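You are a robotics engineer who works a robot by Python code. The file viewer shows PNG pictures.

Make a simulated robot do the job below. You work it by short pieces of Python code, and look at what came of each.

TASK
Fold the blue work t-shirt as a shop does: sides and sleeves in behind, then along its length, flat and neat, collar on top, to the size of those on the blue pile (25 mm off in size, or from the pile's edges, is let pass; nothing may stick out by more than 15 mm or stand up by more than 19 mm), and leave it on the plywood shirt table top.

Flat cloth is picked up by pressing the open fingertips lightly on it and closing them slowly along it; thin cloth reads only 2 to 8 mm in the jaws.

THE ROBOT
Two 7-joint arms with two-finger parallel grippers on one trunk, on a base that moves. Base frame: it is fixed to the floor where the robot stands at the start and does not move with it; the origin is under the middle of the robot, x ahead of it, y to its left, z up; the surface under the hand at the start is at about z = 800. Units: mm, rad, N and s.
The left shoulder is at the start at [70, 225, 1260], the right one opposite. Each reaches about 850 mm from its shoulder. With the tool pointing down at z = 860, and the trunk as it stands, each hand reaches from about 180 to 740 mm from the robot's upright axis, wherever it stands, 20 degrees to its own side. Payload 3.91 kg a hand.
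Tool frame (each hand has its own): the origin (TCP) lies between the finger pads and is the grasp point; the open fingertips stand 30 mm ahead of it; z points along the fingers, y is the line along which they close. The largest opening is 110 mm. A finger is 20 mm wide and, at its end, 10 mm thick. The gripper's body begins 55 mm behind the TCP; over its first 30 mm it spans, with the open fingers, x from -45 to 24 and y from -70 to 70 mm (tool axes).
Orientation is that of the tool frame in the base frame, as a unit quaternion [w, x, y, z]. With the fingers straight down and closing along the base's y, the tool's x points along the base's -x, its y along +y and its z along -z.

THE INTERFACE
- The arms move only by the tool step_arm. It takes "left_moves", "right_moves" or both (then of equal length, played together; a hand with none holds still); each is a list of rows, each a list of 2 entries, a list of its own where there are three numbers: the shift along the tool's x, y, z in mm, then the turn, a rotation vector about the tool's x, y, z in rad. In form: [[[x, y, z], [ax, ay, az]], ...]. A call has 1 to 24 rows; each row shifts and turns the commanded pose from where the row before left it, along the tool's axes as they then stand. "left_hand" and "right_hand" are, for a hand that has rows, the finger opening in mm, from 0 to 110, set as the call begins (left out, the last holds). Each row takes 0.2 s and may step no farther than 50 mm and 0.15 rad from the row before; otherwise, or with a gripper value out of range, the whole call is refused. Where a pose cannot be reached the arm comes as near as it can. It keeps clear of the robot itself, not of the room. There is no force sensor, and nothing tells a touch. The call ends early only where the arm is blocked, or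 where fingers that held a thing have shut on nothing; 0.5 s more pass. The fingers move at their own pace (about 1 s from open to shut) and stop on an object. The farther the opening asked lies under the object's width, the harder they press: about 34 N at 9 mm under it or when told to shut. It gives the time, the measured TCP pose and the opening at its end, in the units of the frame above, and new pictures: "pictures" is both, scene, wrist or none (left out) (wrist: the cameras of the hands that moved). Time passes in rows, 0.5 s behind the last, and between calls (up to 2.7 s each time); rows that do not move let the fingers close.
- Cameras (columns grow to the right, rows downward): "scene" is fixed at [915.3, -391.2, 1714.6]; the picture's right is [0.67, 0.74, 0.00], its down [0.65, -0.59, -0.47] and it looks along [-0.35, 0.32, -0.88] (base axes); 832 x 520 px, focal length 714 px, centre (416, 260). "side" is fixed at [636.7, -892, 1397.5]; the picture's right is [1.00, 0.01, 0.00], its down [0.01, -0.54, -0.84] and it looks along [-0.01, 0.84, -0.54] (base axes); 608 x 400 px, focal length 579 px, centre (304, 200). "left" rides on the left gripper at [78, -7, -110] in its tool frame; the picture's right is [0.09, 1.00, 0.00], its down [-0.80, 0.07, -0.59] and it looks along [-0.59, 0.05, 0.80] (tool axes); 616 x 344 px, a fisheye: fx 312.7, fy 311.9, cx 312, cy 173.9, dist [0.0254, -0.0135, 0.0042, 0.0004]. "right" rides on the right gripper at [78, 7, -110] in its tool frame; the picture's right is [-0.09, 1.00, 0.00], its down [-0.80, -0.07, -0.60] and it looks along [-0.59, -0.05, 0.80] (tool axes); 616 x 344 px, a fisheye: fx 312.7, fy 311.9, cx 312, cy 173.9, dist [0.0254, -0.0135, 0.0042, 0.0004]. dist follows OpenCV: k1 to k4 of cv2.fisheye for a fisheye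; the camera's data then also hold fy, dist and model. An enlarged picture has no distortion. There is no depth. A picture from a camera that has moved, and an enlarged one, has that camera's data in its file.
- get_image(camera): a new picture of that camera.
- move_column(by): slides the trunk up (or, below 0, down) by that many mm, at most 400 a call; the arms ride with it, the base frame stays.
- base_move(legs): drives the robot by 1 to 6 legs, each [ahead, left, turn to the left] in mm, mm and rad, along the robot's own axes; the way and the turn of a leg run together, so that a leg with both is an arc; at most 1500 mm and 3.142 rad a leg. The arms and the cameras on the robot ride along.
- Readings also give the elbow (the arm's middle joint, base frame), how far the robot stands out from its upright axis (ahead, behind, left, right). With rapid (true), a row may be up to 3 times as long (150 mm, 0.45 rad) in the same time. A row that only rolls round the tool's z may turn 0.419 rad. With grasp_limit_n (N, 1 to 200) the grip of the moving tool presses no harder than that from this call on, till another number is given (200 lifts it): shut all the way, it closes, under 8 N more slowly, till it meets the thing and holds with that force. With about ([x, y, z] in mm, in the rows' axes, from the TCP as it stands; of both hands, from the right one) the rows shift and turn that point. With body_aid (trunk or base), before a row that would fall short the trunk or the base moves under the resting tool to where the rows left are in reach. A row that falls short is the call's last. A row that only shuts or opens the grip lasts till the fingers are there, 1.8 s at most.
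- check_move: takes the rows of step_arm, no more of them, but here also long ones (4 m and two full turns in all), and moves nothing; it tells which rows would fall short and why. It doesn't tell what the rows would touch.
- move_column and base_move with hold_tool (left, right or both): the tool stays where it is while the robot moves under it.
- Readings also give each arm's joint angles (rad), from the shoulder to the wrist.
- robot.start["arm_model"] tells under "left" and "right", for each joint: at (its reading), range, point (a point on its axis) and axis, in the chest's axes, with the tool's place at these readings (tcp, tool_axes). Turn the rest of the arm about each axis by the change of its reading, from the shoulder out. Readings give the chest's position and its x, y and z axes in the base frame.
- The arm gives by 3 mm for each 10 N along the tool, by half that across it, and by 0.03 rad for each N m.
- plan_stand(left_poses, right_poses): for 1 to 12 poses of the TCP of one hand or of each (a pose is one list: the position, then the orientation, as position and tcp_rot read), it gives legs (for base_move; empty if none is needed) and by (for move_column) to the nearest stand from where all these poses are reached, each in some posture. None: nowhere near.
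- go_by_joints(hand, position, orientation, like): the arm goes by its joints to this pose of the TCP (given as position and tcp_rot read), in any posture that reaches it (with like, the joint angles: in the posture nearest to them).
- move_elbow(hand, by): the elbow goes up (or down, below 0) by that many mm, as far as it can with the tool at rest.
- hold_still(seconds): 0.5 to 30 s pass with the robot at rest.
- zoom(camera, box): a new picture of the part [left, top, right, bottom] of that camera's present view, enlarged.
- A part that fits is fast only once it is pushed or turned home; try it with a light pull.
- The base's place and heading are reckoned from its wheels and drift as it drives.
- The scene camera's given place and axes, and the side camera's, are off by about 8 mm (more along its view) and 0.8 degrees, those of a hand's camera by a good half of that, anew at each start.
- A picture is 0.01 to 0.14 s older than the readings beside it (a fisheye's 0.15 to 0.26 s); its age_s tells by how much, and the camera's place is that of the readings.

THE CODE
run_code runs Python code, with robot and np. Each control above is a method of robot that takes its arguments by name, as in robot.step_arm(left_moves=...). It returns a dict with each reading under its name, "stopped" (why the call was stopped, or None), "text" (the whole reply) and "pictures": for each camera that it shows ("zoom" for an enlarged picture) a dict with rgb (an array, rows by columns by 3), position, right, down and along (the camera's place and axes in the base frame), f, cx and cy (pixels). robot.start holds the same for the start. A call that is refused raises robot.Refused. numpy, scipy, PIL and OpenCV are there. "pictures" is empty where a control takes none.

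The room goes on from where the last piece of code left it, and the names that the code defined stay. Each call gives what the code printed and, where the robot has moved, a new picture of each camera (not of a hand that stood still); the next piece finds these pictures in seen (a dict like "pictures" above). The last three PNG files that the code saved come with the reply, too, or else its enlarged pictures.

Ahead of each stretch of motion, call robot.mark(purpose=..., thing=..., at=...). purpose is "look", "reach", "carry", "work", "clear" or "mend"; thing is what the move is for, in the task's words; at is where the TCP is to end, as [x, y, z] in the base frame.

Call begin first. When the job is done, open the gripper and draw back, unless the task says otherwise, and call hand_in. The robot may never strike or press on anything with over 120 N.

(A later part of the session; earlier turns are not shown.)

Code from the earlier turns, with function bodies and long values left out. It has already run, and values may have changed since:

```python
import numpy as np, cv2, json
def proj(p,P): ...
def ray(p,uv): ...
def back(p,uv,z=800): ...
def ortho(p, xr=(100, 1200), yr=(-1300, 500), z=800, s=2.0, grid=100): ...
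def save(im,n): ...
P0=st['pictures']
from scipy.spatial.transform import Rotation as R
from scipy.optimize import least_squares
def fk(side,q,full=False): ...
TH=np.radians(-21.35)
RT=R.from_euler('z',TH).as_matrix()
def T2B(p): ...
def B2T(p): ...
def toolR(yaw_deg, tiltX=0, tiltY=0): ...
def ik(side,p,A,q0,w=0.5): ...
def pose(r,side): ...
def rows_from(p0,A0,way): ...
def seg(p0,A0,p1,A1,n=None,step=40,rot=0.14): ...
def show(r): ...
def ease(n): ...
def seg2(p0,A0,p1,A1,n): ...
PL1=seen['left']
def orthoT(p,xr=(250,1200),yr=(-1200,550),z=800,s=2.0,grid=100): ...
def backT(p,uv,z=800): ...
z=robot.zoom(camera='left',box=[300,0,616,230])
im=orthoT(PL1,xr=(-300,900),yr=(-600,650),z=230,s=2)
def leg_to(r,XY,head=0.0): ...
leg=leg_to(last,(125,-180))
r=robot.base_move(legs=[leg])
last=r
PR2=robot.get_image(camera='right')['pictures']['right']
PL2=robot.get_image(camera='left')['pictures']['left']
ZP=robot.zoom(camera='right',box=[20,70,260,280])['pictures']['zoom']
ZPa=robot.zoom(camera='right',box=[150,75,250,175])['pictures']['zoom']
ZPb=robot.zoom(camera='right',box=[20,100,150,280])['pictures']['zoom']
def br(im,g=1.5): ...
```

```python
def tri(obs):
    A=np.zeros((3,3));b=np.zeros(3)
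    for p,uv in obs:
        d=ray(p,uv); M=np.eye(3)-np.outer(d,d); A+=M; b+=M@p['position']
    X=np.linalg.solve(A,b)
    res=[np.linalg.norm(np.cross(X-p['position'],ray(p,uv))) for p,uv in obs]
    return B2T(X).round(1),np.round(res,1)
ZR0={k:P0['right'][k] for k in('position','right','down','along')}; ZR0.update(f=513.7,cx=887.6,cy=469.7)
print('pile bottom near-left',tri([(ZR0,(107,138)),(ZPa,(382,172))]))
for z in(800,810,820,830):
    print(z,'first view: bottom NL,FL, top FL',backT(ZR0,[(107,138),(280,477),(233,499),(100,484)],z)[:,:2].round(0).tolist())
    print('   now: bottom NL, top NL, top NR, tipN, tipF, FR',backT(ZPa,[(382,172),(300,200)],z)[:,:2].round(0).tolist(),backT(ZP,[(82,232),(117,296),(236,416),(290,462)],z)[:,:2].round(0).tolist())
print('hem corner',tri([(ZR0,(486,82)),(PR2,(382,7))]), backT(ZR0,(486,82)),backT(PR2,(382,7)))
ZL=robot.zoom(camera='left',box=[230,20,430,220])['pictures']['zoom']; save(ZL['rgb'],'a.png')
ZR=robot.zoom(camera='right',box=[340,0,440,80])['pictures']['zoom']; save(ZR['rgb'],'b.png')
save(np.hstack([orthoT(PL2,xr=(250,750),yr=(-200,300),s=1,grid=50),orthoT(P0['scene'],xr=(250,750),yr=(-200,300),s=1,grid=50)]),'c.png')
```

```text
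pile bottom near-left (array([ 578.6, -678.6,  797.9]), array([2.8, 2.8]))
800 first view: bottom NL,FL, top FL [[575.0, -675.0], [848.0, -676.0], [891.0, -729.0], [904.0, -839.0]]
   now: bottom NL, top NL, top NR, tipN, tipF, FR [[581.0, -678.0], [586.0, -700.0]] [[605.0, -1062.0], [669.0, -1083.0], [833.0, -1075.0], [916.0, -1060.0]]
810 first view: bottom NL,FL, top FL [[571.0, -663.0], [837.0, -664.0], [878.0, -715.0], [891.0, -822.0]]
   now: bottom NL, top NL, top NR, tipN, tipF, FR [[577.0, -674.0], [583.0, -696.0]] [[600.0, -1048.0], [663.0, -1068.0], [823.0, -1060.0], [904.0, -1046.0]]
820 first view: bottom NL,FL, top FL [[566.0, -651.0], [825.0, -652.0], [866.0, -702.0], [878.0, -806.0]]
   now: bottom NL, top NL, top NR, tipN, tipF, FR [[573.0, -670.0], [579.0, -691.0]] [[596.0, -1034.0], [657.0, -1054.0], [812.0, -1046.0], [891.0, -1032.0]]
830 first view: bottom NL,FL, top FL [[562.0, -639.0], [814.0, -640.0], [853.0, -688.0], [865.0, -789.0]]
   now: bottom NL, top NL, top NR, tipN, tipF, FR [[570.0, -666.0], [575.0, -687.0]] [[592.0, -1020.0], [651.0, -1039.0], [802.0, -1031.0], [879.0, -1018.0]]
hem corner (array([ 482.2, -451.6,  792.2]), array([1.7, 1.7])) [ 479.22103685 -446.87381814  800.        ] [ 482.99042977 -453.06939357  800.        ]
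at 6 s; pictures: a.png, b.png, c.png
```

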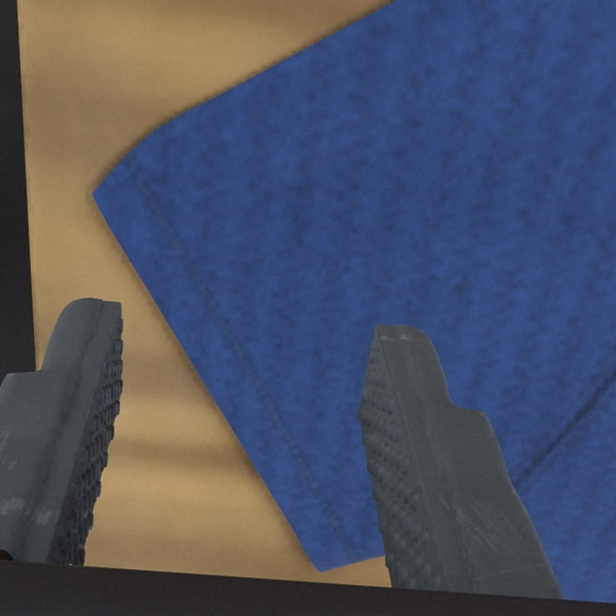

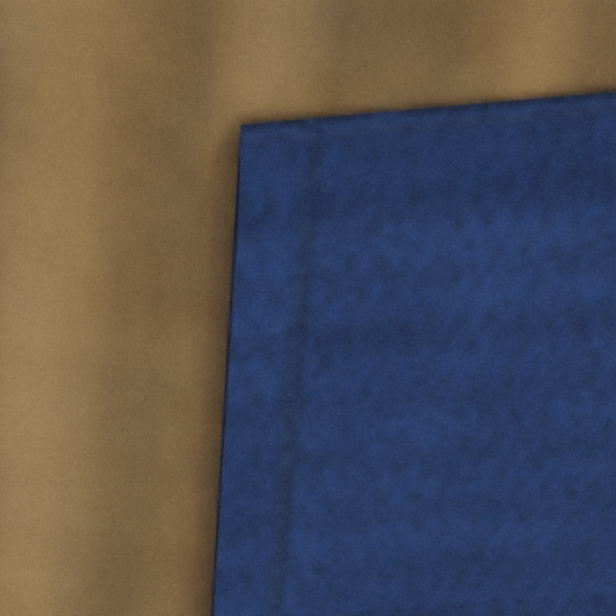

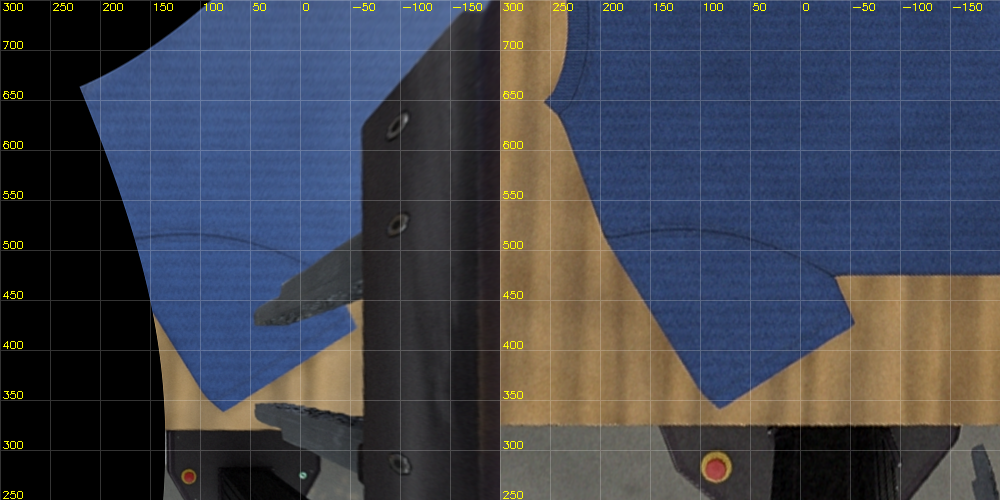

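```python
CMD={}
def cur(side,r=None):
    p,A=pose(r or last,side); return B2T(p),RT.T@A
for s in('left','right'): CMD[s]=cur(s)
def play(wl=None,wr=None,check=False,**kw):
    global last
    a={}
    if wl is not None: a['left_moves']=rows_from(*CMD['left'],wl)
    if wr is not None: a['right_moves']=rows_from(*CMD['right'],wr)
    if check:
        print(robot.check_move(**a)['text']); return
    r=robot.step_arm(**a,**kw); last=r
    if wl is not None: CMD['left']=wl[-1]
    if wr is not None: CMD['right']=wr[-1]
    show(r)
    for s in('left','right'): print(s,'meas-cmd',(cur(s)[0]-CMD[s][0]).round(1),np.degrees(R.from_matrix(cur(s)[1]@CMD[s][1].T).as_rotvec()).round(2))
    if r['stopped'] or 'short' in r['text']: print(r['text'])
    return r
V=lambda *a:np.array(a,float)
AL=toolR(90); AR=toolR(270)
wl=seg2(*CMD['left'],V(380,76,862),AL,14); wr=seg2(*CMD['right'],V(513,-437,862),AR,14)
play(wl,wr,check=True)
robot.mark(purpose='reach',thing='near sleeve tip and hem corner of the blue work t-shirt',at=T2B([513,-437,862]).tolist())
r=play(wl,wr,left_hand=42,right_hand=42)
```

```text
every row is in reach
t 9.4 stopped None
left T [379.4  77.3 862.2] yaw 90.3 z [-0.002  0.001 -1.   ] gap 42.4 q [1.501, 1.262, -2.136, 2.368, -1.114, -0.456, 0.995] elb [ 295.  329. 1243.]
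right T [ 511.1 -435.9  863.2] yaw -90.3 z [-0.003 -0.001 -1.   ] gap 41.8 q [-1.086, 2.429, 0.398, 2.054, -0.672, -0.012, 1.134] elb [ 418. -590. 1353.]
base T [ 125.2 -179.2] head 1.07 chest z 1260.6 stands [440.0, 260.0, 580.0, 490.0]
left meas-cmd [-0.6  1.3  0.2] [0.06 0.09 0.32]
right meas-cmd [-1.9  1.1  1.2] [-0.03  0.16 -0.25]
at 9 s; pictures: scene, right, left, side
```

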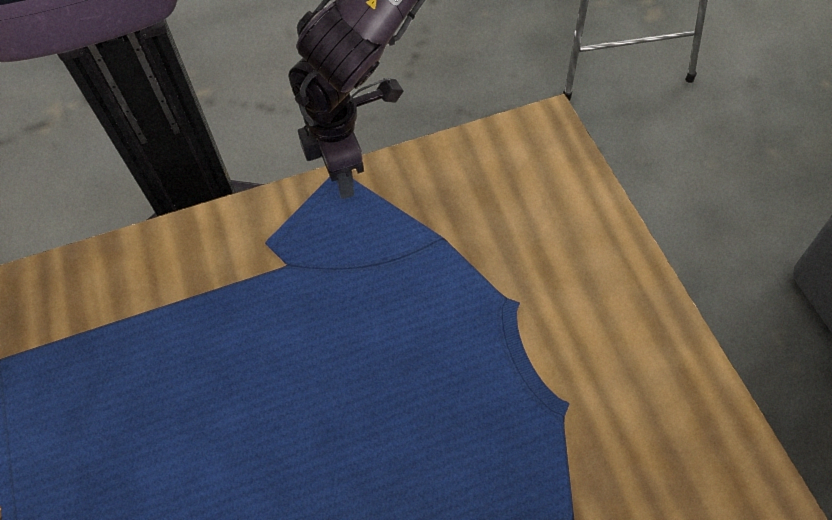

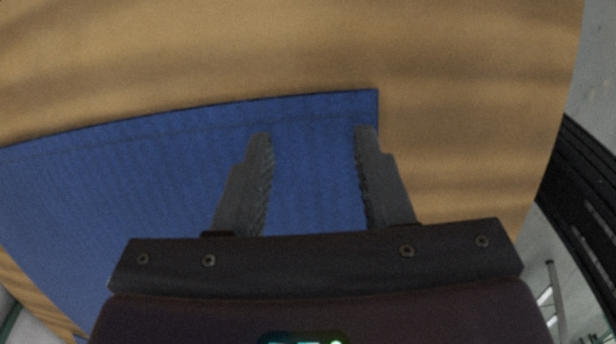

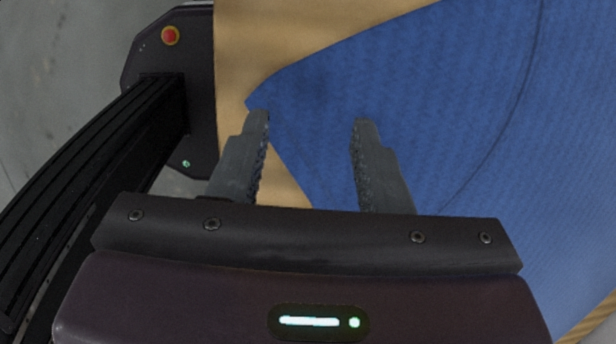

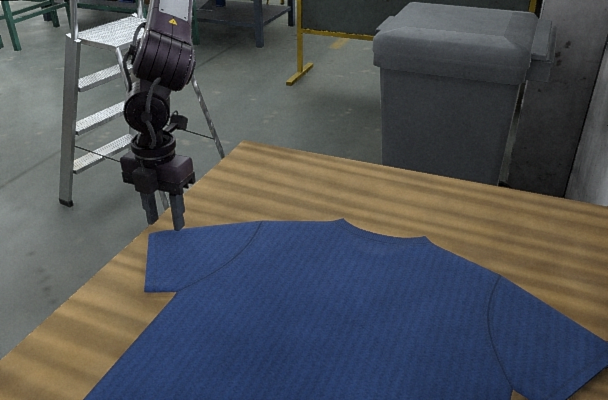

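```python
PL3=seen['left']; PR3=seen['right']
ZL3=robot.zoom(camera='left',box=[220,30,420,230])['pictures']['zoom']
ZR3=robot.zoom(camera='right',box=[220,30,420,230])['pictures']['zoom']
def tips(side,gap=None,dz=0):
    p,A=pose(last,side); g=last[side+'_finger_gap'] if gap is None else gap
    out=[]
    for sg in(1,-1):
        out.append(np.array([p+A@V(x,sg*(g/2+t),30+dz) for x,t in((10,0),(10,10),(-10,10),(-10,0))]))
    return out
def draw(p,polys,col=(255,0,0),im=None):
    im=np.ascontiguousarray(p['rgb']).copy() if im is None else im
    for P in polys:
        cv2.polylines(im,[np.round(proj(p,P)*16).astype(np.int32)],True,col,1,cv2.LINE_AA,4)
    return im
a=draw(ZL3,tips('left')); a=draw(ZL3,tips('left',dz=31),(0,255,0),a)
b=draw(ZR3,tips('right')); b=draw(ZR3,tips('right',dz=32),(0,255,0),b)
save(np.hstack([a,b]),'a.png')
def bluemask(im):
    f=im.astype(float); return (f[...,2]-f[...,0])/(f.sum(-1)+1)
def cmpz(pa,pb,xr,yr,zs):
    out=[]
    for z in zs:
        A=bluemask(orthoT(pa,xr,yr,z,0.5,0)); B=bluemask(orthoT(pb,xr,yr,z,0.5,0))
        out.append((z,round(float(np.mean((np.sign(A)-np.sign(B))**2)),4)))
    return out
print(cmpz(PL2,PL3,(325,420),(70,125),range(790,812,2)))
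print(backT(PR3,(378,89)),tri([(PR3,(378,89)),(ZR,(241,125))]),tri([(PL3,(245,102)),(ZL,(93,193))]))
```

```text
[(790, 0.1356), (792, 0.1385), (794, 0.1408), (796, 0.1442), (798, 0.1482), (800, 0.1511), (802, 0.1558), (804, 0.1611), (806, 0.1643), (808, 0.1684), (810, 0.1763)]
[ 469.96063632 -445.17849404  800.        ] (array([ 478. , -463.2,  843.6]), array([0.7, 0.7])) (array([336.2,  72. , 784.2]), array([0.7, 0.7]))
at 9 s; pictures: a.png
```

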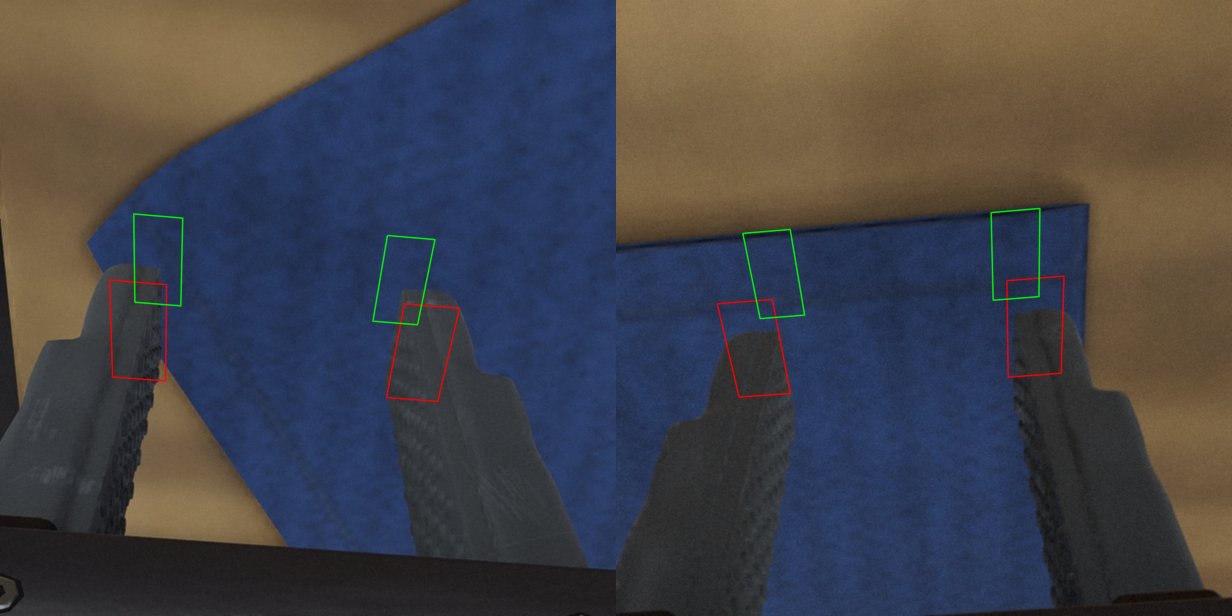

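```python
import time
def path(side,pts):
    # pts: list of (pos, R or None, n)
    p,A=CMD[side]; w=[]
    for p1,A1,n in pts:
        A1=A if A1 is None else A1
        w+=seg(p,A,V(*p1),A1,n); p,A=V(*p1),A1
    return w
robot.mark(purpose='reach',thing='near sleeve tip and hem corner of the blue work t-shirt',at=T2B([507,-437,829]).tolist())
r=play(path('left',[((379,75,838),None,2),((379,75,830),None,3)]),path('right',[((507,-437,838),None,2),((507,-437,829),None,3)]))
```

```text
t 10.8 stopped None
left T [377.8  75.9 832.3] yaw 90.3 z [ 0.001  0.002 -1.   ] gap 42.4 q [1.417, 1.211, -2.168, 2.288, -1.0, -0.508, 0.93] elb [ 305.  323. 1233.]
right T [ 505.3 -435.9  832.3] yaw -90.3 z [ 0.002 -0.001 -1.   ] gap 41.8 q [-1.155, 2.548, 0.307, 2.009, -0.515, -0.042, 1.18] elb [ 442. -562. 1347.]
base T [ 125.2 -179.2] head 1.07 chest z 1262.6 stands [430.0, 260.0, 570.0, 460.0]
left meas-cmd [-1.2  0.9  2.3] [ 0.09 -0.06  0.25]
right meas-cmd [-1.7  1.1  3.3] [-0.06 -0.09 -0.25]
at 11 s; pictures: scene, right, left, side
```

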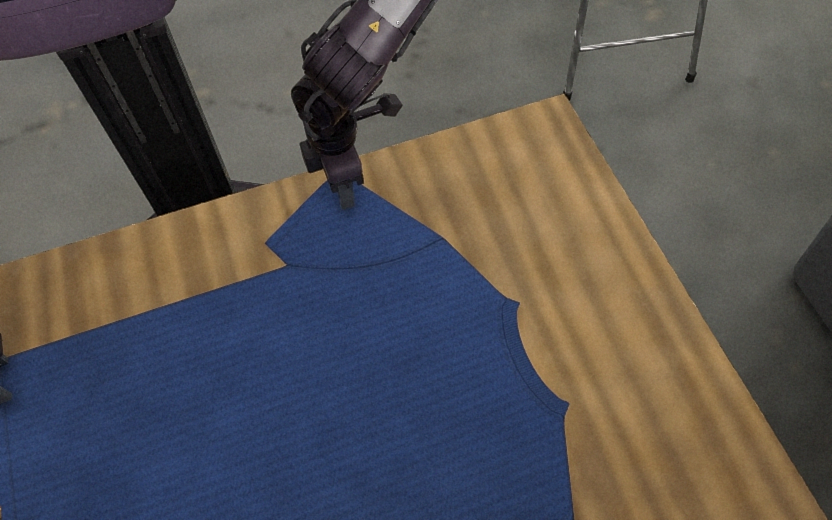

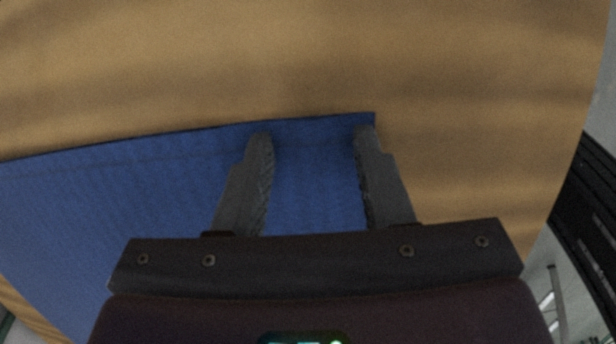

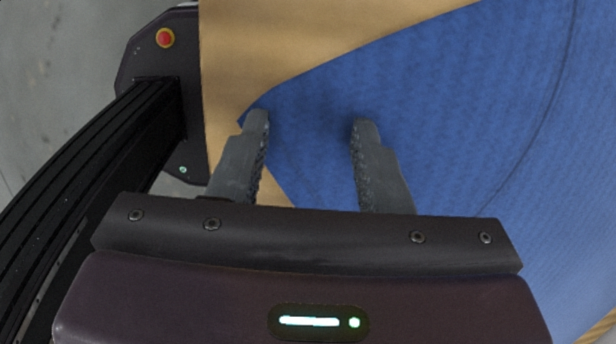

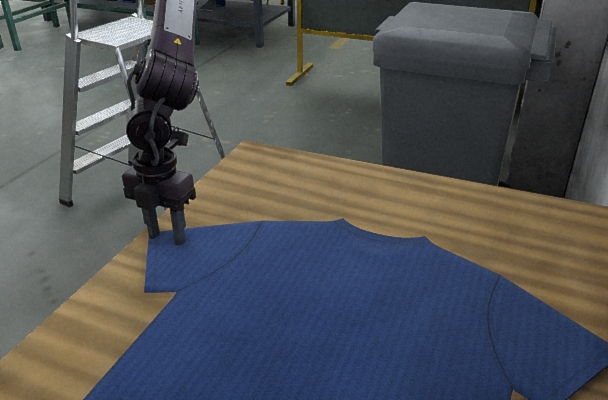

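```python
PL4=seen['left']; PR4=seen['right']
ZL4=robot.zoom(camera='left',box=[220,30,420,230])['pictures']['zoom']
ZR4=robot.zoom(camera='right',box=[220,30,420,230])['pictures']['zoom']
POSE4={s:pose(last,s) for s in('left','right')}
robot.mark(purpose='work',thing='pinch the near side of the blue work t-shirt',at=T2B([523,-437,829]).tolist())
r=play(path('left',[((379,75,830),None,1),((395,75,830),None,4),((395,75,830),None,3)]),path('right',[((507,-437,829),None,1),((523,-437,829),None,4),((523,-437,829),None,3)]),left_hand=0,right_hand=0,grasp_limit_n=6)
def zz(box=[220,30,420,230],n='a.png'):
    a=robot.zoom(camera='left',box=box)['pictures']['zoom']; b=robot.zoom(camera='right',box=box)['pictures']['zoom']
    save(br(np.hstack([a['rgb'],b['rgb']]),1.3),n); return a,b
zz()
```

```text
t 15.9 stopped None
left T [393.1  75.1 832.4] yaw 89.8 z [-0.003 -0.001 -1.   ] gap 4.2 q [1.424, 1.183, -2.142, 2.251, -1.018, -0.468, 0.93] elb [ 314.  320. 1233.]
right T [ 520.6 -437.3  832.9] yaw -90.0 z [-0.001  0.003 -1.   ] gap 5.0 q [-1.159, 2.555, 0.319, 1.963, -0.518, 0.0, 1.162] elb [ 443. -560. 1346.]
base T [ 125.2 -179.2] head 1.07 chest z 1262.2 stands [450.0, 260.0, 570.0, 460.0]
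left meas-cmd [-1.9  0.1  2.4] [-0.03  0.16 -0.16]
right meas-cmd [-2.4 -0.3  3.9] [0.16 0.03 0.  ]
at 16 s; pictures: scene, right, left, side, a.png
```

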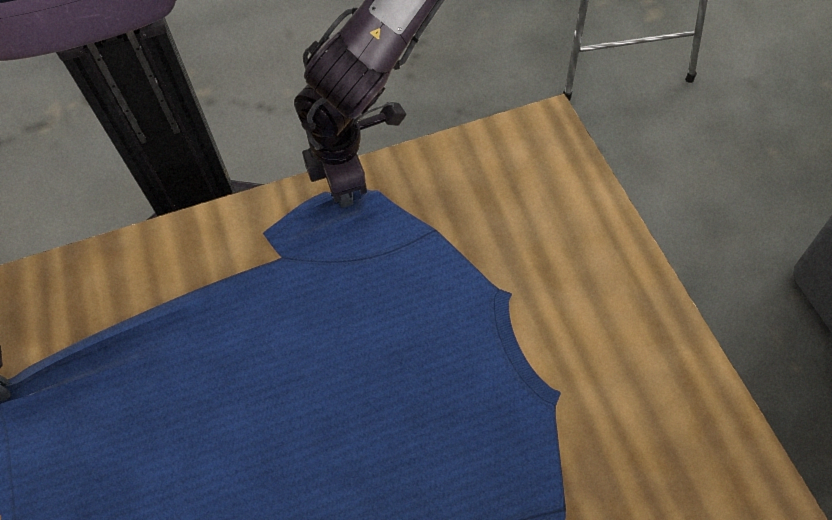

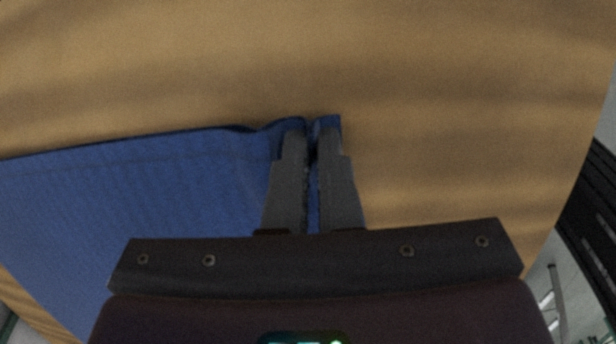

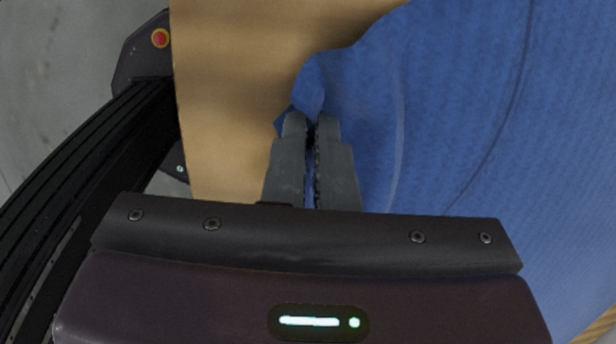

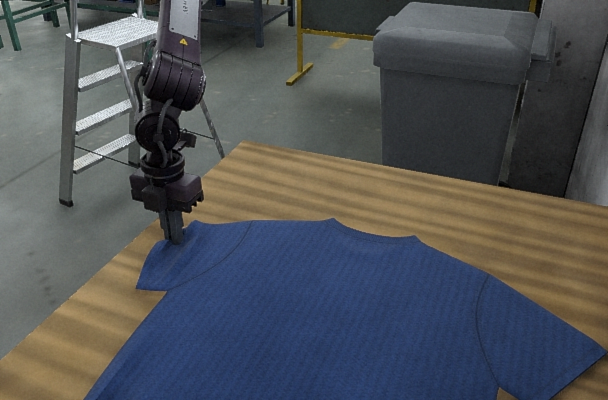

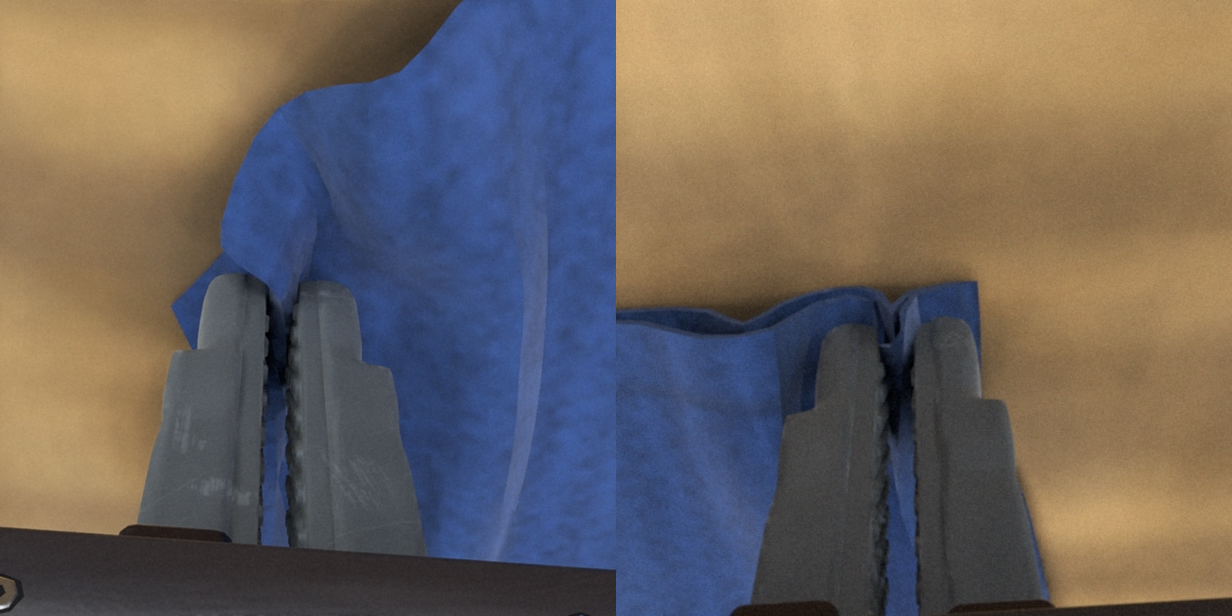

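```python
S5=dict(seen)
# nominal hand camera in tool frame
def camT(p,side,ps):
    t,A=ps; return A.T@(p['position']-t),A.T@np.stack([p['right'],p['down'],p['along']],1)
def corr(p,c,b=None):
    M=np.stack([p['right'],p['down'],p['along']],1); q=dict(p)
    pos=p['position']+M@c[:3]; M=M@R.from_rotvec(c[3:]).as_matrix()
    if b is not None:
        Rz=R.from_euler('z',b[2]).as_matrix(); c0=T2B([125,-180,0]); pos=Rz@(pos-c0)+c0+V(b[0],b[1],0); M=Rz@M
    q['position']=pos; q['right'],q['down'],q['along']=M.T; return q
sc,sd=P0['scene'],P0['side']
OBS=[('right',1,ZR0,'hem',(486,82),1.2),('right',0,ZR,'hem',(241,125),2),('right',0,ZR3,'hem',(473,204),1.5),('right',0,PR4,'hem',(375.5,112),1),
('right',1,P0['right'],'tip',(541,19),1.5),('right',1,P0['right'],'sb',(440,33),1),('right',1,P0['right'],'ap',(439,71),1),
('left',0,ZL,'tip',(93,193),1.5),('left',0,ZL3,'tip',(87,243),1.5),('left',0,PL4,'tip',(237,121),1),('left',0,ZL,'sb',(319,571),2),
('left',1,P0['left'],'cN',(240,120),1),('left',1,P0['left'],'cF',(211,194),1),
('scene',1,sc,'tip',(336,172),1.5),('scene',1,sc,'sb',(265,243),1),('scene',1,sc,'ap',(287,265),1),('scene',1,sc,'cN',(519.6,302.6),.5),('scene',1,sc,'cF',(569,403.5),.5),('scene',1,sc,'sN',(444,238),1),('scene',1,sc,'tc',(563.5,94.5),1),
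('side',1,sd,'tip',(149,233.5),1),('side',1,sd,'sb',(144,292),1),('side',1,sd,'ap',(176,293),1),('side',1,sd,'cN',(343.5,218.3),.5),('side',1,sd,'cF',(428,236.2),.5),('side',1,sd,'sN',(263,221),1),('side',1,sd,'tc',(241,142),1)]
names=sorted({o[3] for o in OBS}); cams=['left','right','scene','side']
X0={n:back(*[(o[2],o[4]) for o in OBS if o[3]==n][0])[:2] for n in names}
# fingertip inner top corners in ZL3/ZR3 (same mount): compare at pose 4
FT=[('left',ZL4,-1,(160,267)),('left',ZL4,1,(403,290)),('right',ZR4,-1,(163,333)),('right',ZR4,1,(396,311))]
def res(x):
    C={c:x[6*i:6*i+6] for i,c in enumerate(cams)}; b=x[24:27]; tx=x[27]; X={n:x[28+2*i:30+2*i] for i,n in enumerate(names)}
    o=[]
    for c,first,p,n,uv,s in OBS:
        o+=list((proj(corr(p,C[c],b if first and c in('left','right') else None),np.r_[X[n],800 if n=='tc' else 801.5])-uv)/s)
    for c,p,sg,uv in FT:
        t,A=POSE4[c]; o+=list((proj(corr(p,C[c]),t+A@V(tx,sg*21.1,30))-uv)/3)
    for c in cams:
        k=.6 if c in('left','right') else 1
        o+=list(C[c][:3]/(6*k))+list(C[c][3:]/(0.01*k))
    o+=[b[0]/3,b[1]/3,b[2]/0.005,(tx-10)/1]
    return np.array(o)
x0=np.r_[np.zeros(27),10,np.concatenate([X0[n] for n in names])]
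sol=least_squares(res,x0,x_scale='jac'); x=sol.x
CAL={c:x[6*i:6*i+6] for i,c in enumerate(cams)}
for c in cams: print(c,CAL[c][:3].round(1),np.degrees(CAL[c][3:]).round(2))
print(x[24:28].round(3),'rms',np.sqrt(np.mean(sol.fun**2)).round(2),np.abs(sol.fun).max().round(2))
for i,n in enumerate(names): print(n,B2T(np.r_[x[28+2*i:30+2*i],0])[:2].round(1))
def cc(p,c): return corr(p,CAL[c])
zp=cc(ZP,'right');zpa=cc(ZPa,'right');zr0=corr(ZR0,CAL['right'],x[24:27])
print('pile',tri([(zr0,(107,138)),(zpa,(382,172))]))
for z in(803,825,835):
    print(z,backT(zr0,[(107,138),(280,477),(233,499)],z)[:,:2].round(0).tolist(),backT(zpa,[(300,200),(440,500)],z)[:,:2].round(0).tolist(),backT(zp,[(82,232),(117,296),(236,416),(290,462)],z)[:,:2].round(0).tolist())
save(np.hstack([orthoT(cc(sc,'scene'),xr=(300,1150),yr=(-500,320),s=1.2,z=801,grid=50),orthoT(cc(S5['scene'],'scene'),xr=(300,1150),yr=(-500,320),s=1.2,z=801,grid=50)]),'a.png')
save(np.hstack([orthoT(cc(sd,'side'),xr=(300,1150),yr=(-500,320),s=1.2,z=801,grid=50),orthoT(cc(S5['side'],'side'),xr=(300,1150),yr=(-500,320),s=1.2,z=801,grid=50)]),'b.png')
save(np.hstack([orthoT(cc(PR4,'right'),xr=(300,1150),yr=(-600,220),s=1.2,z=801,grid=50),orthoT(cc(S5['right'],'right'),xr=(300,1150),yr=(-600,220),s=1.2,z=801,grid=50)]),'c.png')
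```

```text
left [ 0.8  3.4 -1.4] [ 0.54  0.03 -0.25]
right [-0.7 -4.1 -6.6] [ 0.76 -0.14  0.07]
scene [-0.6  1.7  3.8] [ 0.21 -0.32  0.08]
side [-4.6  2.8  5.5] [ 0.6  -0.    0.57]
[ 2.0780e+00 -2.4090e+00 -1.0000e-03  1.1391e+01] rms 0.89 2.82
ap [470.5 -38. ]
cF [800.5 249.8]
cN [645.  250.3]
hem [ 470.3 -454.5]
sN [510.1 190.1]
sb [424.1 -56.9]
tc [322.1 476.9]
tip [339.   78.1]
pile (array([ 564.1, -675.6,  808.5]), array([1.4, 1.4]))
803 [[565.0, -682.0], [835.0, -679.0], [876.0, -732.0]] [[573.0, -700.0], [662.0, -688.0]] [[590.0, -1060.0], [654.0, -1079.0], [814.0, -1068.0], [895.0, -1053.0]]
825 [[556.0, -655.0], [810.0, -653.0], [849.0, -702.0]] [[565.0, -690.0], [648.0, -679.0]] [[581.0, -1029.0], [641.0, -1047.0], [792.0, -1037.0], [868.0, -1023.0]]
835 [[552.0, -643.0], [799.0, -641.0], [837.0, -689.0]] [[561.0, -686.0], [642.0, -675.0]] [[577.0, -1015.0], [635.0, -1033.0], [782.0, -1023.0], [856.0, -1009.0]]
at 16 s; pictures: a.png, b.png, c.png
```

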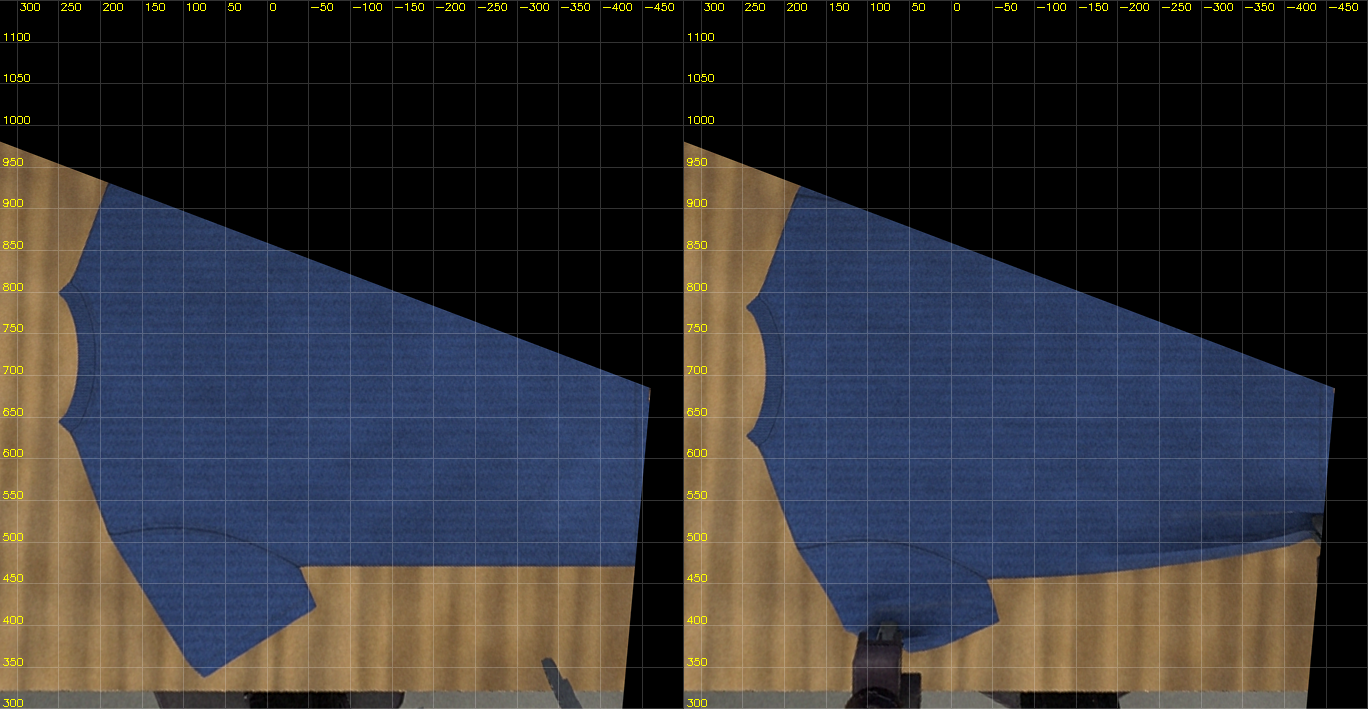

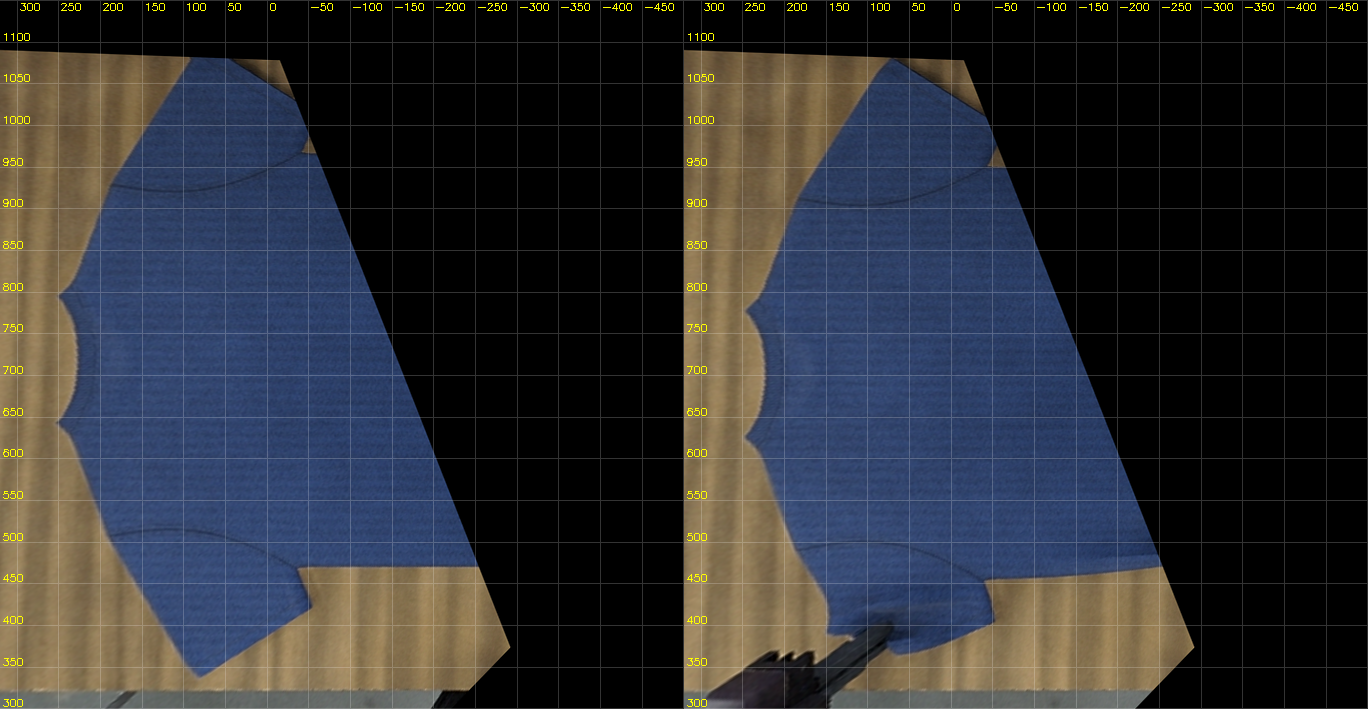

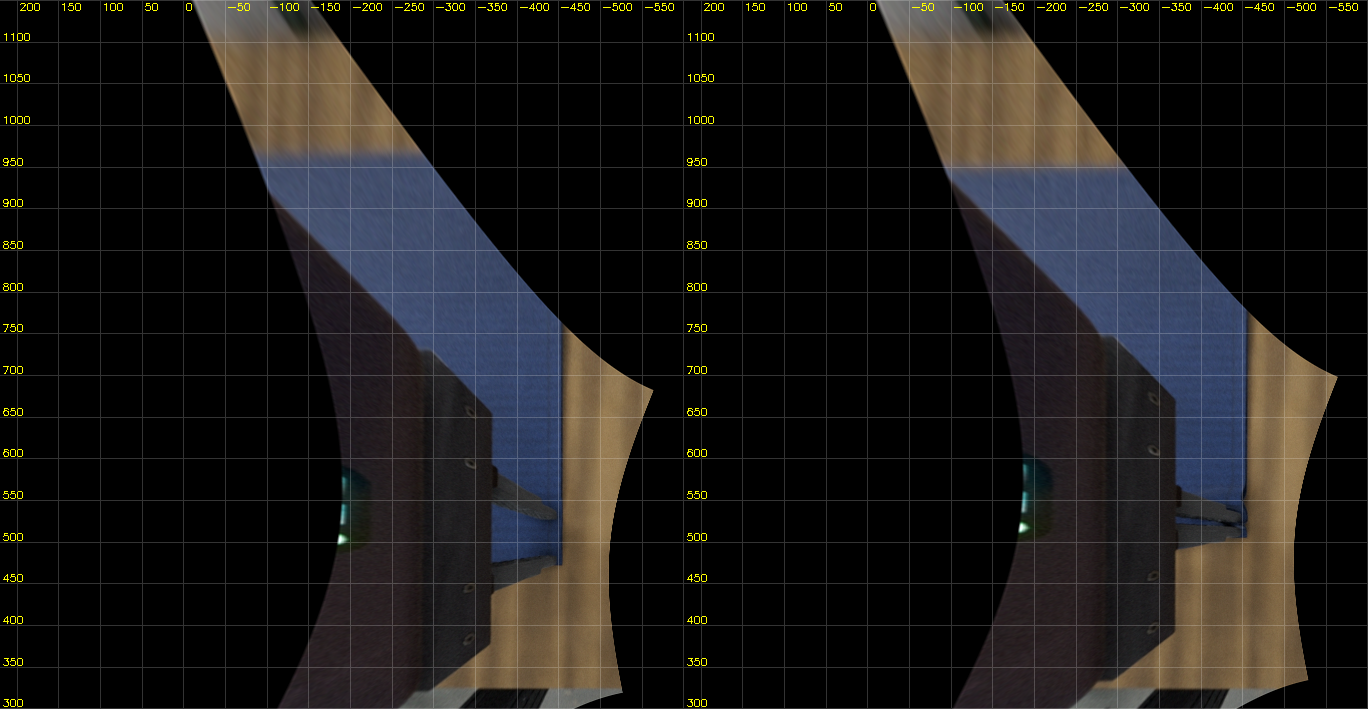

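```python
robot.mark(purpose='carry',thing='blue work t-shirt, drawn into reach',at=T2B([342,-437,843]).tolist())
r=play(path('left',[((391,75,839),None,1),((372,75,843),None,2)]),path('right',[((519,-437,838),None,1),((500,-437,842),None,2)]),grasp_limit_n=20)
def base_to(XY,head=None,**kw):
    global last
    b0=last['robot x, y, heading']
    if head is None: head=np.degrees(b0[2]-TH)
    leg=leg_to(last,XY,head); print('leg',np.round(leg,3))
    r=robot.base_move(legs=[leg],**kw); last=r; show(r)
    if r['stopped']: print(r['text'])
    for s in('left','right'): CMD[s]=cur(s)
    return r
ok=last['left_finger_gap']>1.5 and last['right_finger_gap']>1.5
if ok: r=base_to((-33,-179.2))
def maps(xr=(200,1000),yr=(-520,320),s=1.2,z=802,n='a.png',cams=('scene','side')):
    P={c:cc(robot.get_image(camera=c)['pictures'][c],c) for c in cams}
    save(np.hstack([br(orthoT(P[c],xr=xr,yr=yr,s=s,z=z,grid=50),1.25) for c in cams]),n); return P
M=maps()
```

```text
t 17.0 stopped None
left T [370.9  76.4 843.5] yaw 89.8 z [ 0.002 -0.004 -1.   ] gap 3.8 q [1.429, 1.255, -2.155, 2.339, -1.033, -0.511, 0.932] elb [ 294.  328. 1236.]
right T [ 498.5 -435.5  843.9] yaw -90.0 z [-0.001  0.003 -1.   ] gap 4.2 q [-1.141, 2.447, 0.37, 2.054, -0.613, -0.068, 1.133] elb [ 426. -586. 1343.]
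base T [ 125.3 -179.3] head 1.07 chest z 1261.9 stands [430.0, 260.0, 580.0, 490.0]
left meas-cmd [-1.1  1.4  0.5] [-0.22 -0.12 -0.16]
right meas-cmd [-1.5  1.5  1.9] [0.16 0.03 0.  ]
leg [-158.243    3.045    0.   ]
t 19.1 stopped None
left T [211.3  75.4 843.2] yaw 89.6 z [ 0.002 -0.004 -1.   ] gap 3.8 q [1.429, 1.255, -2.155, 2.337, -1.031, -0.511, 0.932] elb [ 136.  327. 1236.]
right T [ 336.3 -437.3  843.7] yaw -90.2 z [ 0.002 -0.001 -1.   ] gap 4.2 q [-1.141, 2.45, 0.37, 2.054, -0.613, -0.07, 1.136] elb [ 264. -586. 1343.]
base T [ -27.2 -180.6] head 0.9 chest z 1261.9 stands [430.0, 260.0, 580.0, 490.0]
at 20 s; pictures: scene, right, left, side, a.png
```

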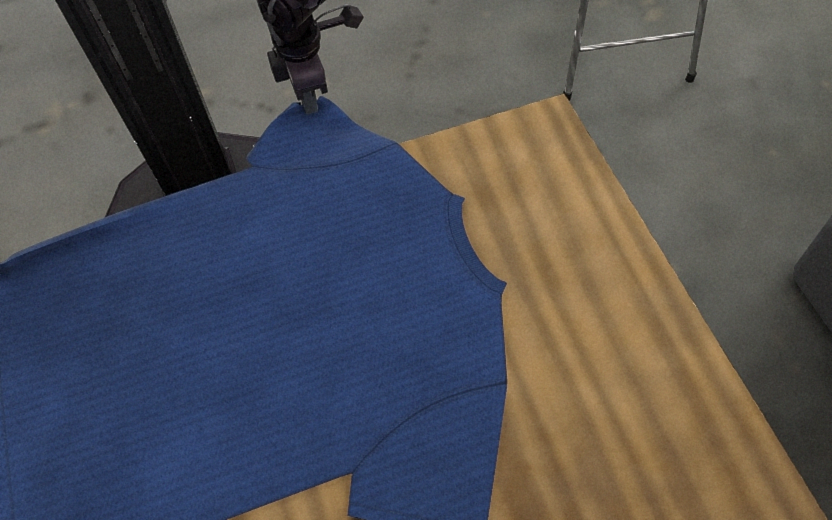

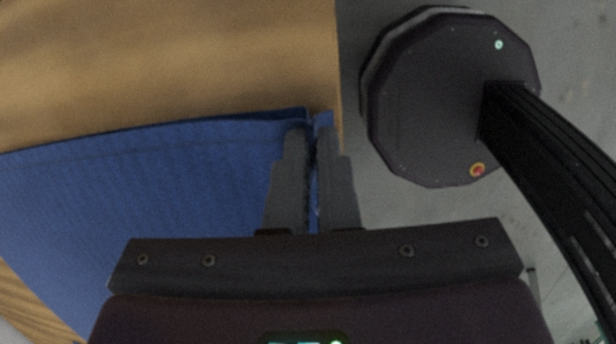

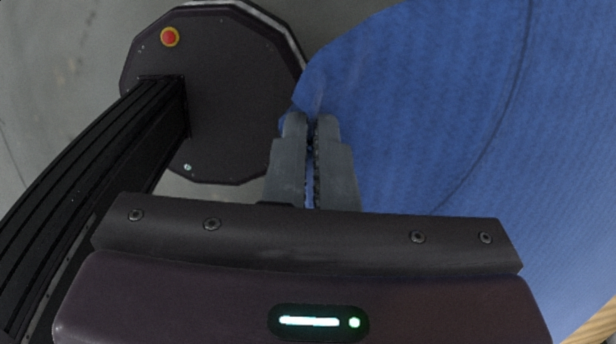

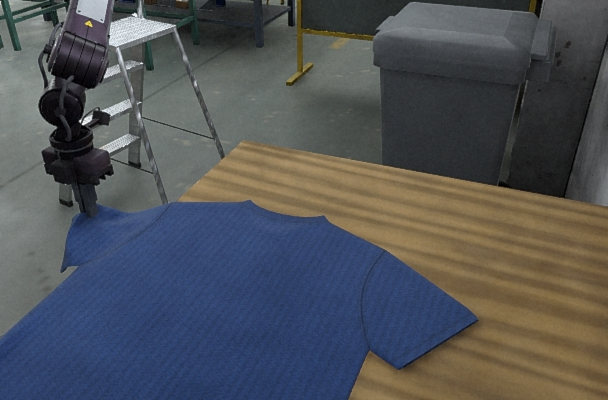

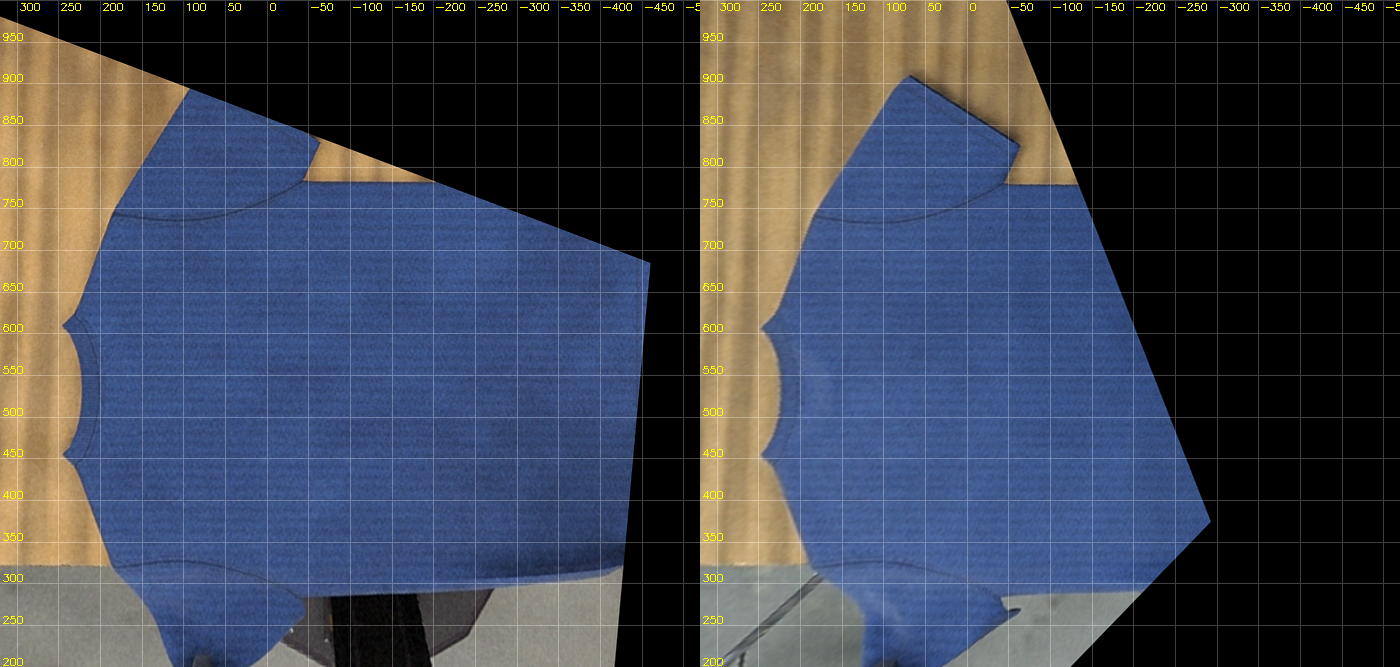

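```python
def arc(f,Rr,y,yaw,sgn,ths,tilt_end,z0,z1,k=0.92,tilt_from=60,short=0):
    w=[]
    for th in ths:
        t=np.radians(th); u=th/180
        s=np.clip((th-tilt_from)/(170-tilt_from),0,1)
        A=toolR(yaw,0,-sgn*tilt_end*s)
        tip=V(f-sgn*(Rr*np.cos(t)+short*u**2),y,z0+(z1-z0)*u+(k*Rr-(z0+z1)/2+806)*np.sin(t))
        w.append((tip-30*A[:,2],A))
    return w
ths=180*ease(20)
wl=arc(388,176,75,90,1,ths,14,813,816,short=2); wr=arc(388,51,-437.5,270,1,ths,35,813,819,k=1.0,short=1)
print([w[0].round(0).tolist() for w in wl]); print([w[0].round(0).tolist() for w in wr])
play(wl,wr,check=True)
Mh=maps(xr=(200,800),cams=('left','right'))
```

```text
[[213.0, 75.0, 857.0], [216.0, 75.0, 874.0], [222.0, 75.0, 893.0], [232.0, 75.0, 914.0], [247.0, 75.0, 935.0], [267.0, 75.0, 955.0], [292.0, 75.0, 972.0], [321.0, 75.0, 986.0], [355.0, 75.0, 995.0], [389.0, 75.0, 998.0], [424.0, 75.0, 995.0], [458.0, 75.0, 987.0], [487.0, 75.0, 973.0], [513.0, 75.0, 956.0], [534.0, 75.0, 936.0], [549.0, 75.0, 915.0], [560.0, 75.0, 895.0], [566.0, 75.0, 876.0], [569.0, 75.0, 859.0], [569.0, 75.0, 845.0]]
[[337.0, -438.0, 847.0], [338.0, -438.0, 852.0], [340.0, -438.0, 857.0], [343.0, -438.0, 863.0], [347.0, -438.0, 869.0], [353.0, -438.0, 874.0], [360.0, -438.0, 879.0], [370.0, -438.0, 883.0], [381.0, -438.0, 886.0], [393.0, -438.0, 887.0], [404.0, -438.0, 886.0], [416.0, -438.0, 883.0], [426.0, -438.0, 880.0], [435.0, -438.0, 875.0], [442.0, -438.0, 869.0], [447.0, -438.0, 863.0], [451.0, -438.0, 857.0], [454.0, -438.0, 852.0], [455.0, -438.0, 847.0], [455.0, -438.0, 844.0]]
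left hand would fall short: row 19, 20 (row 19: joint 3 at its end (1 is at the shoulder); short by 18.0 mm and 0.0 rad; another posture of the arm reaches the last pose; with body_aid the robot looks for a place from which the rows are in reach)
right hand would fall short: row 12, 13, 14, 15, 16, 17, 18, 19 (row 12: joint 1, 2 at its end (1 is at the shoulder); short by 13.0 mm and 0.07 rad; the last pose is in reach with the trunk moved by -50.0 mm; with body_aid the robot looks for a place from which the rows are in reach)
at 20 s; pictures: scene, side, a.png
```

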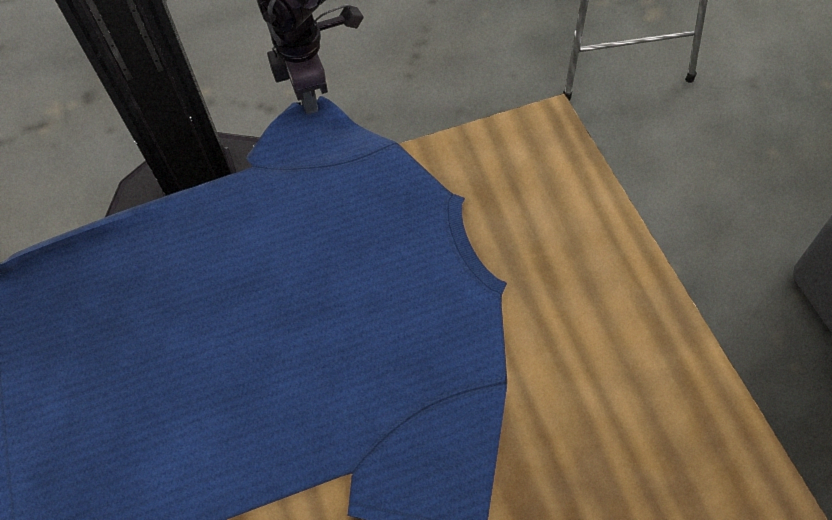

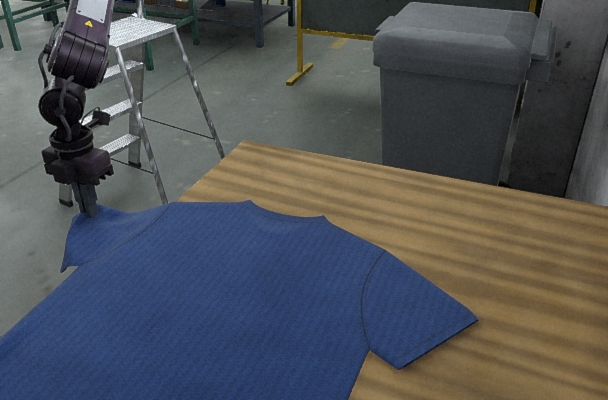

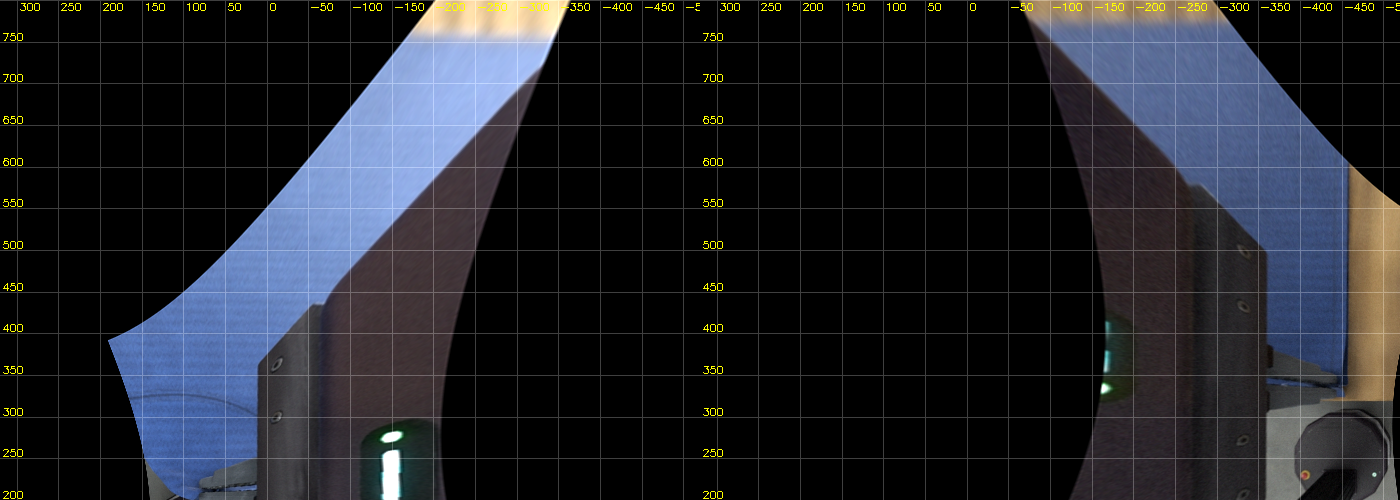

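```python
robot.mark(purpose='work',thing='fold the near side and sleeve of the blue work t-shirt in',at=T2B(wl[-1][0]).tolist())
r=play(wl[:10],wr[:10])
def column(by,**kw):
    global last
    r=robot.move_column(by=by,**kw); last=r; show(r)
    if r['stopped']: print(r['text'])
    for s in('left','right'): CMD[s]=cur(s)
    return r
r=column(-110,hold_tool='both')
play(wl[10:],wr[10:],check=True)
```

```text
t 22.6 stopped None
left T [390.5  74.8 997.3] yaw 90.2 z [-0.068  0.    -0.998] gap 3.6 q [2.023, 0.92, -2.129, 1.976, -1.326, 0.225, 0.988] elb [ 211.  277. 1337.]
right T [ 394.5 -437.3  886. ] yaw -90.2 z [-0.164  0.004 -0.986] gap 4.2 q [-1.115, 2.517, 0.497, 1.827, -0.801, 0.321, 1.073] elb [ 273. -569. 1355.]
base T [ -27.2 -180.6] head 0.9 chest z 1261.1 stands [510.0, 260.0, 530.0, 470.0]
left meas-cmd [ 1.  -0.2 -0.6] [0.02 0.06 0.16]
right meas-cmd [ 1.8  0.2 -0.6] [ 0.19 -0.1  -0.17]
t 25.0 stopped None
left T [390.5  75.  998. ] yaw 90.2 z [-0.066 -0.001 -0.998] gap 3.6 q [2.332, 0.878, -2.152, 1.972, -1.466, 0.489, 0.96] elb [ 186.  268. 1286.]
right T [ 393.8 -437.2  886.9] yaw -90.2 z [-0.161  0.004 -0.987] gap 4.2 q [-0.806, 2.463, 0.515, 1.951, -0.977, 0.496, 1.065] elb [ 227. -582. 1306.]
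base T [ -27.2 -180.6] head 0.9 chest z 1152.7 stands [510.0, 260.0, 520.0, 480.0]
right hand would fall short: row 4, 5, 6, 7, 8, 9 (row 4: joint 1, 2 at its end (1 is at the shoulder); short by 5.0 mm and 0.035 rad; another posture of the arm reaches the last pose; with body_aid the robot looks for a place from which the rows are in reach)
at 25 s; pictures: scene, right, left, side
```

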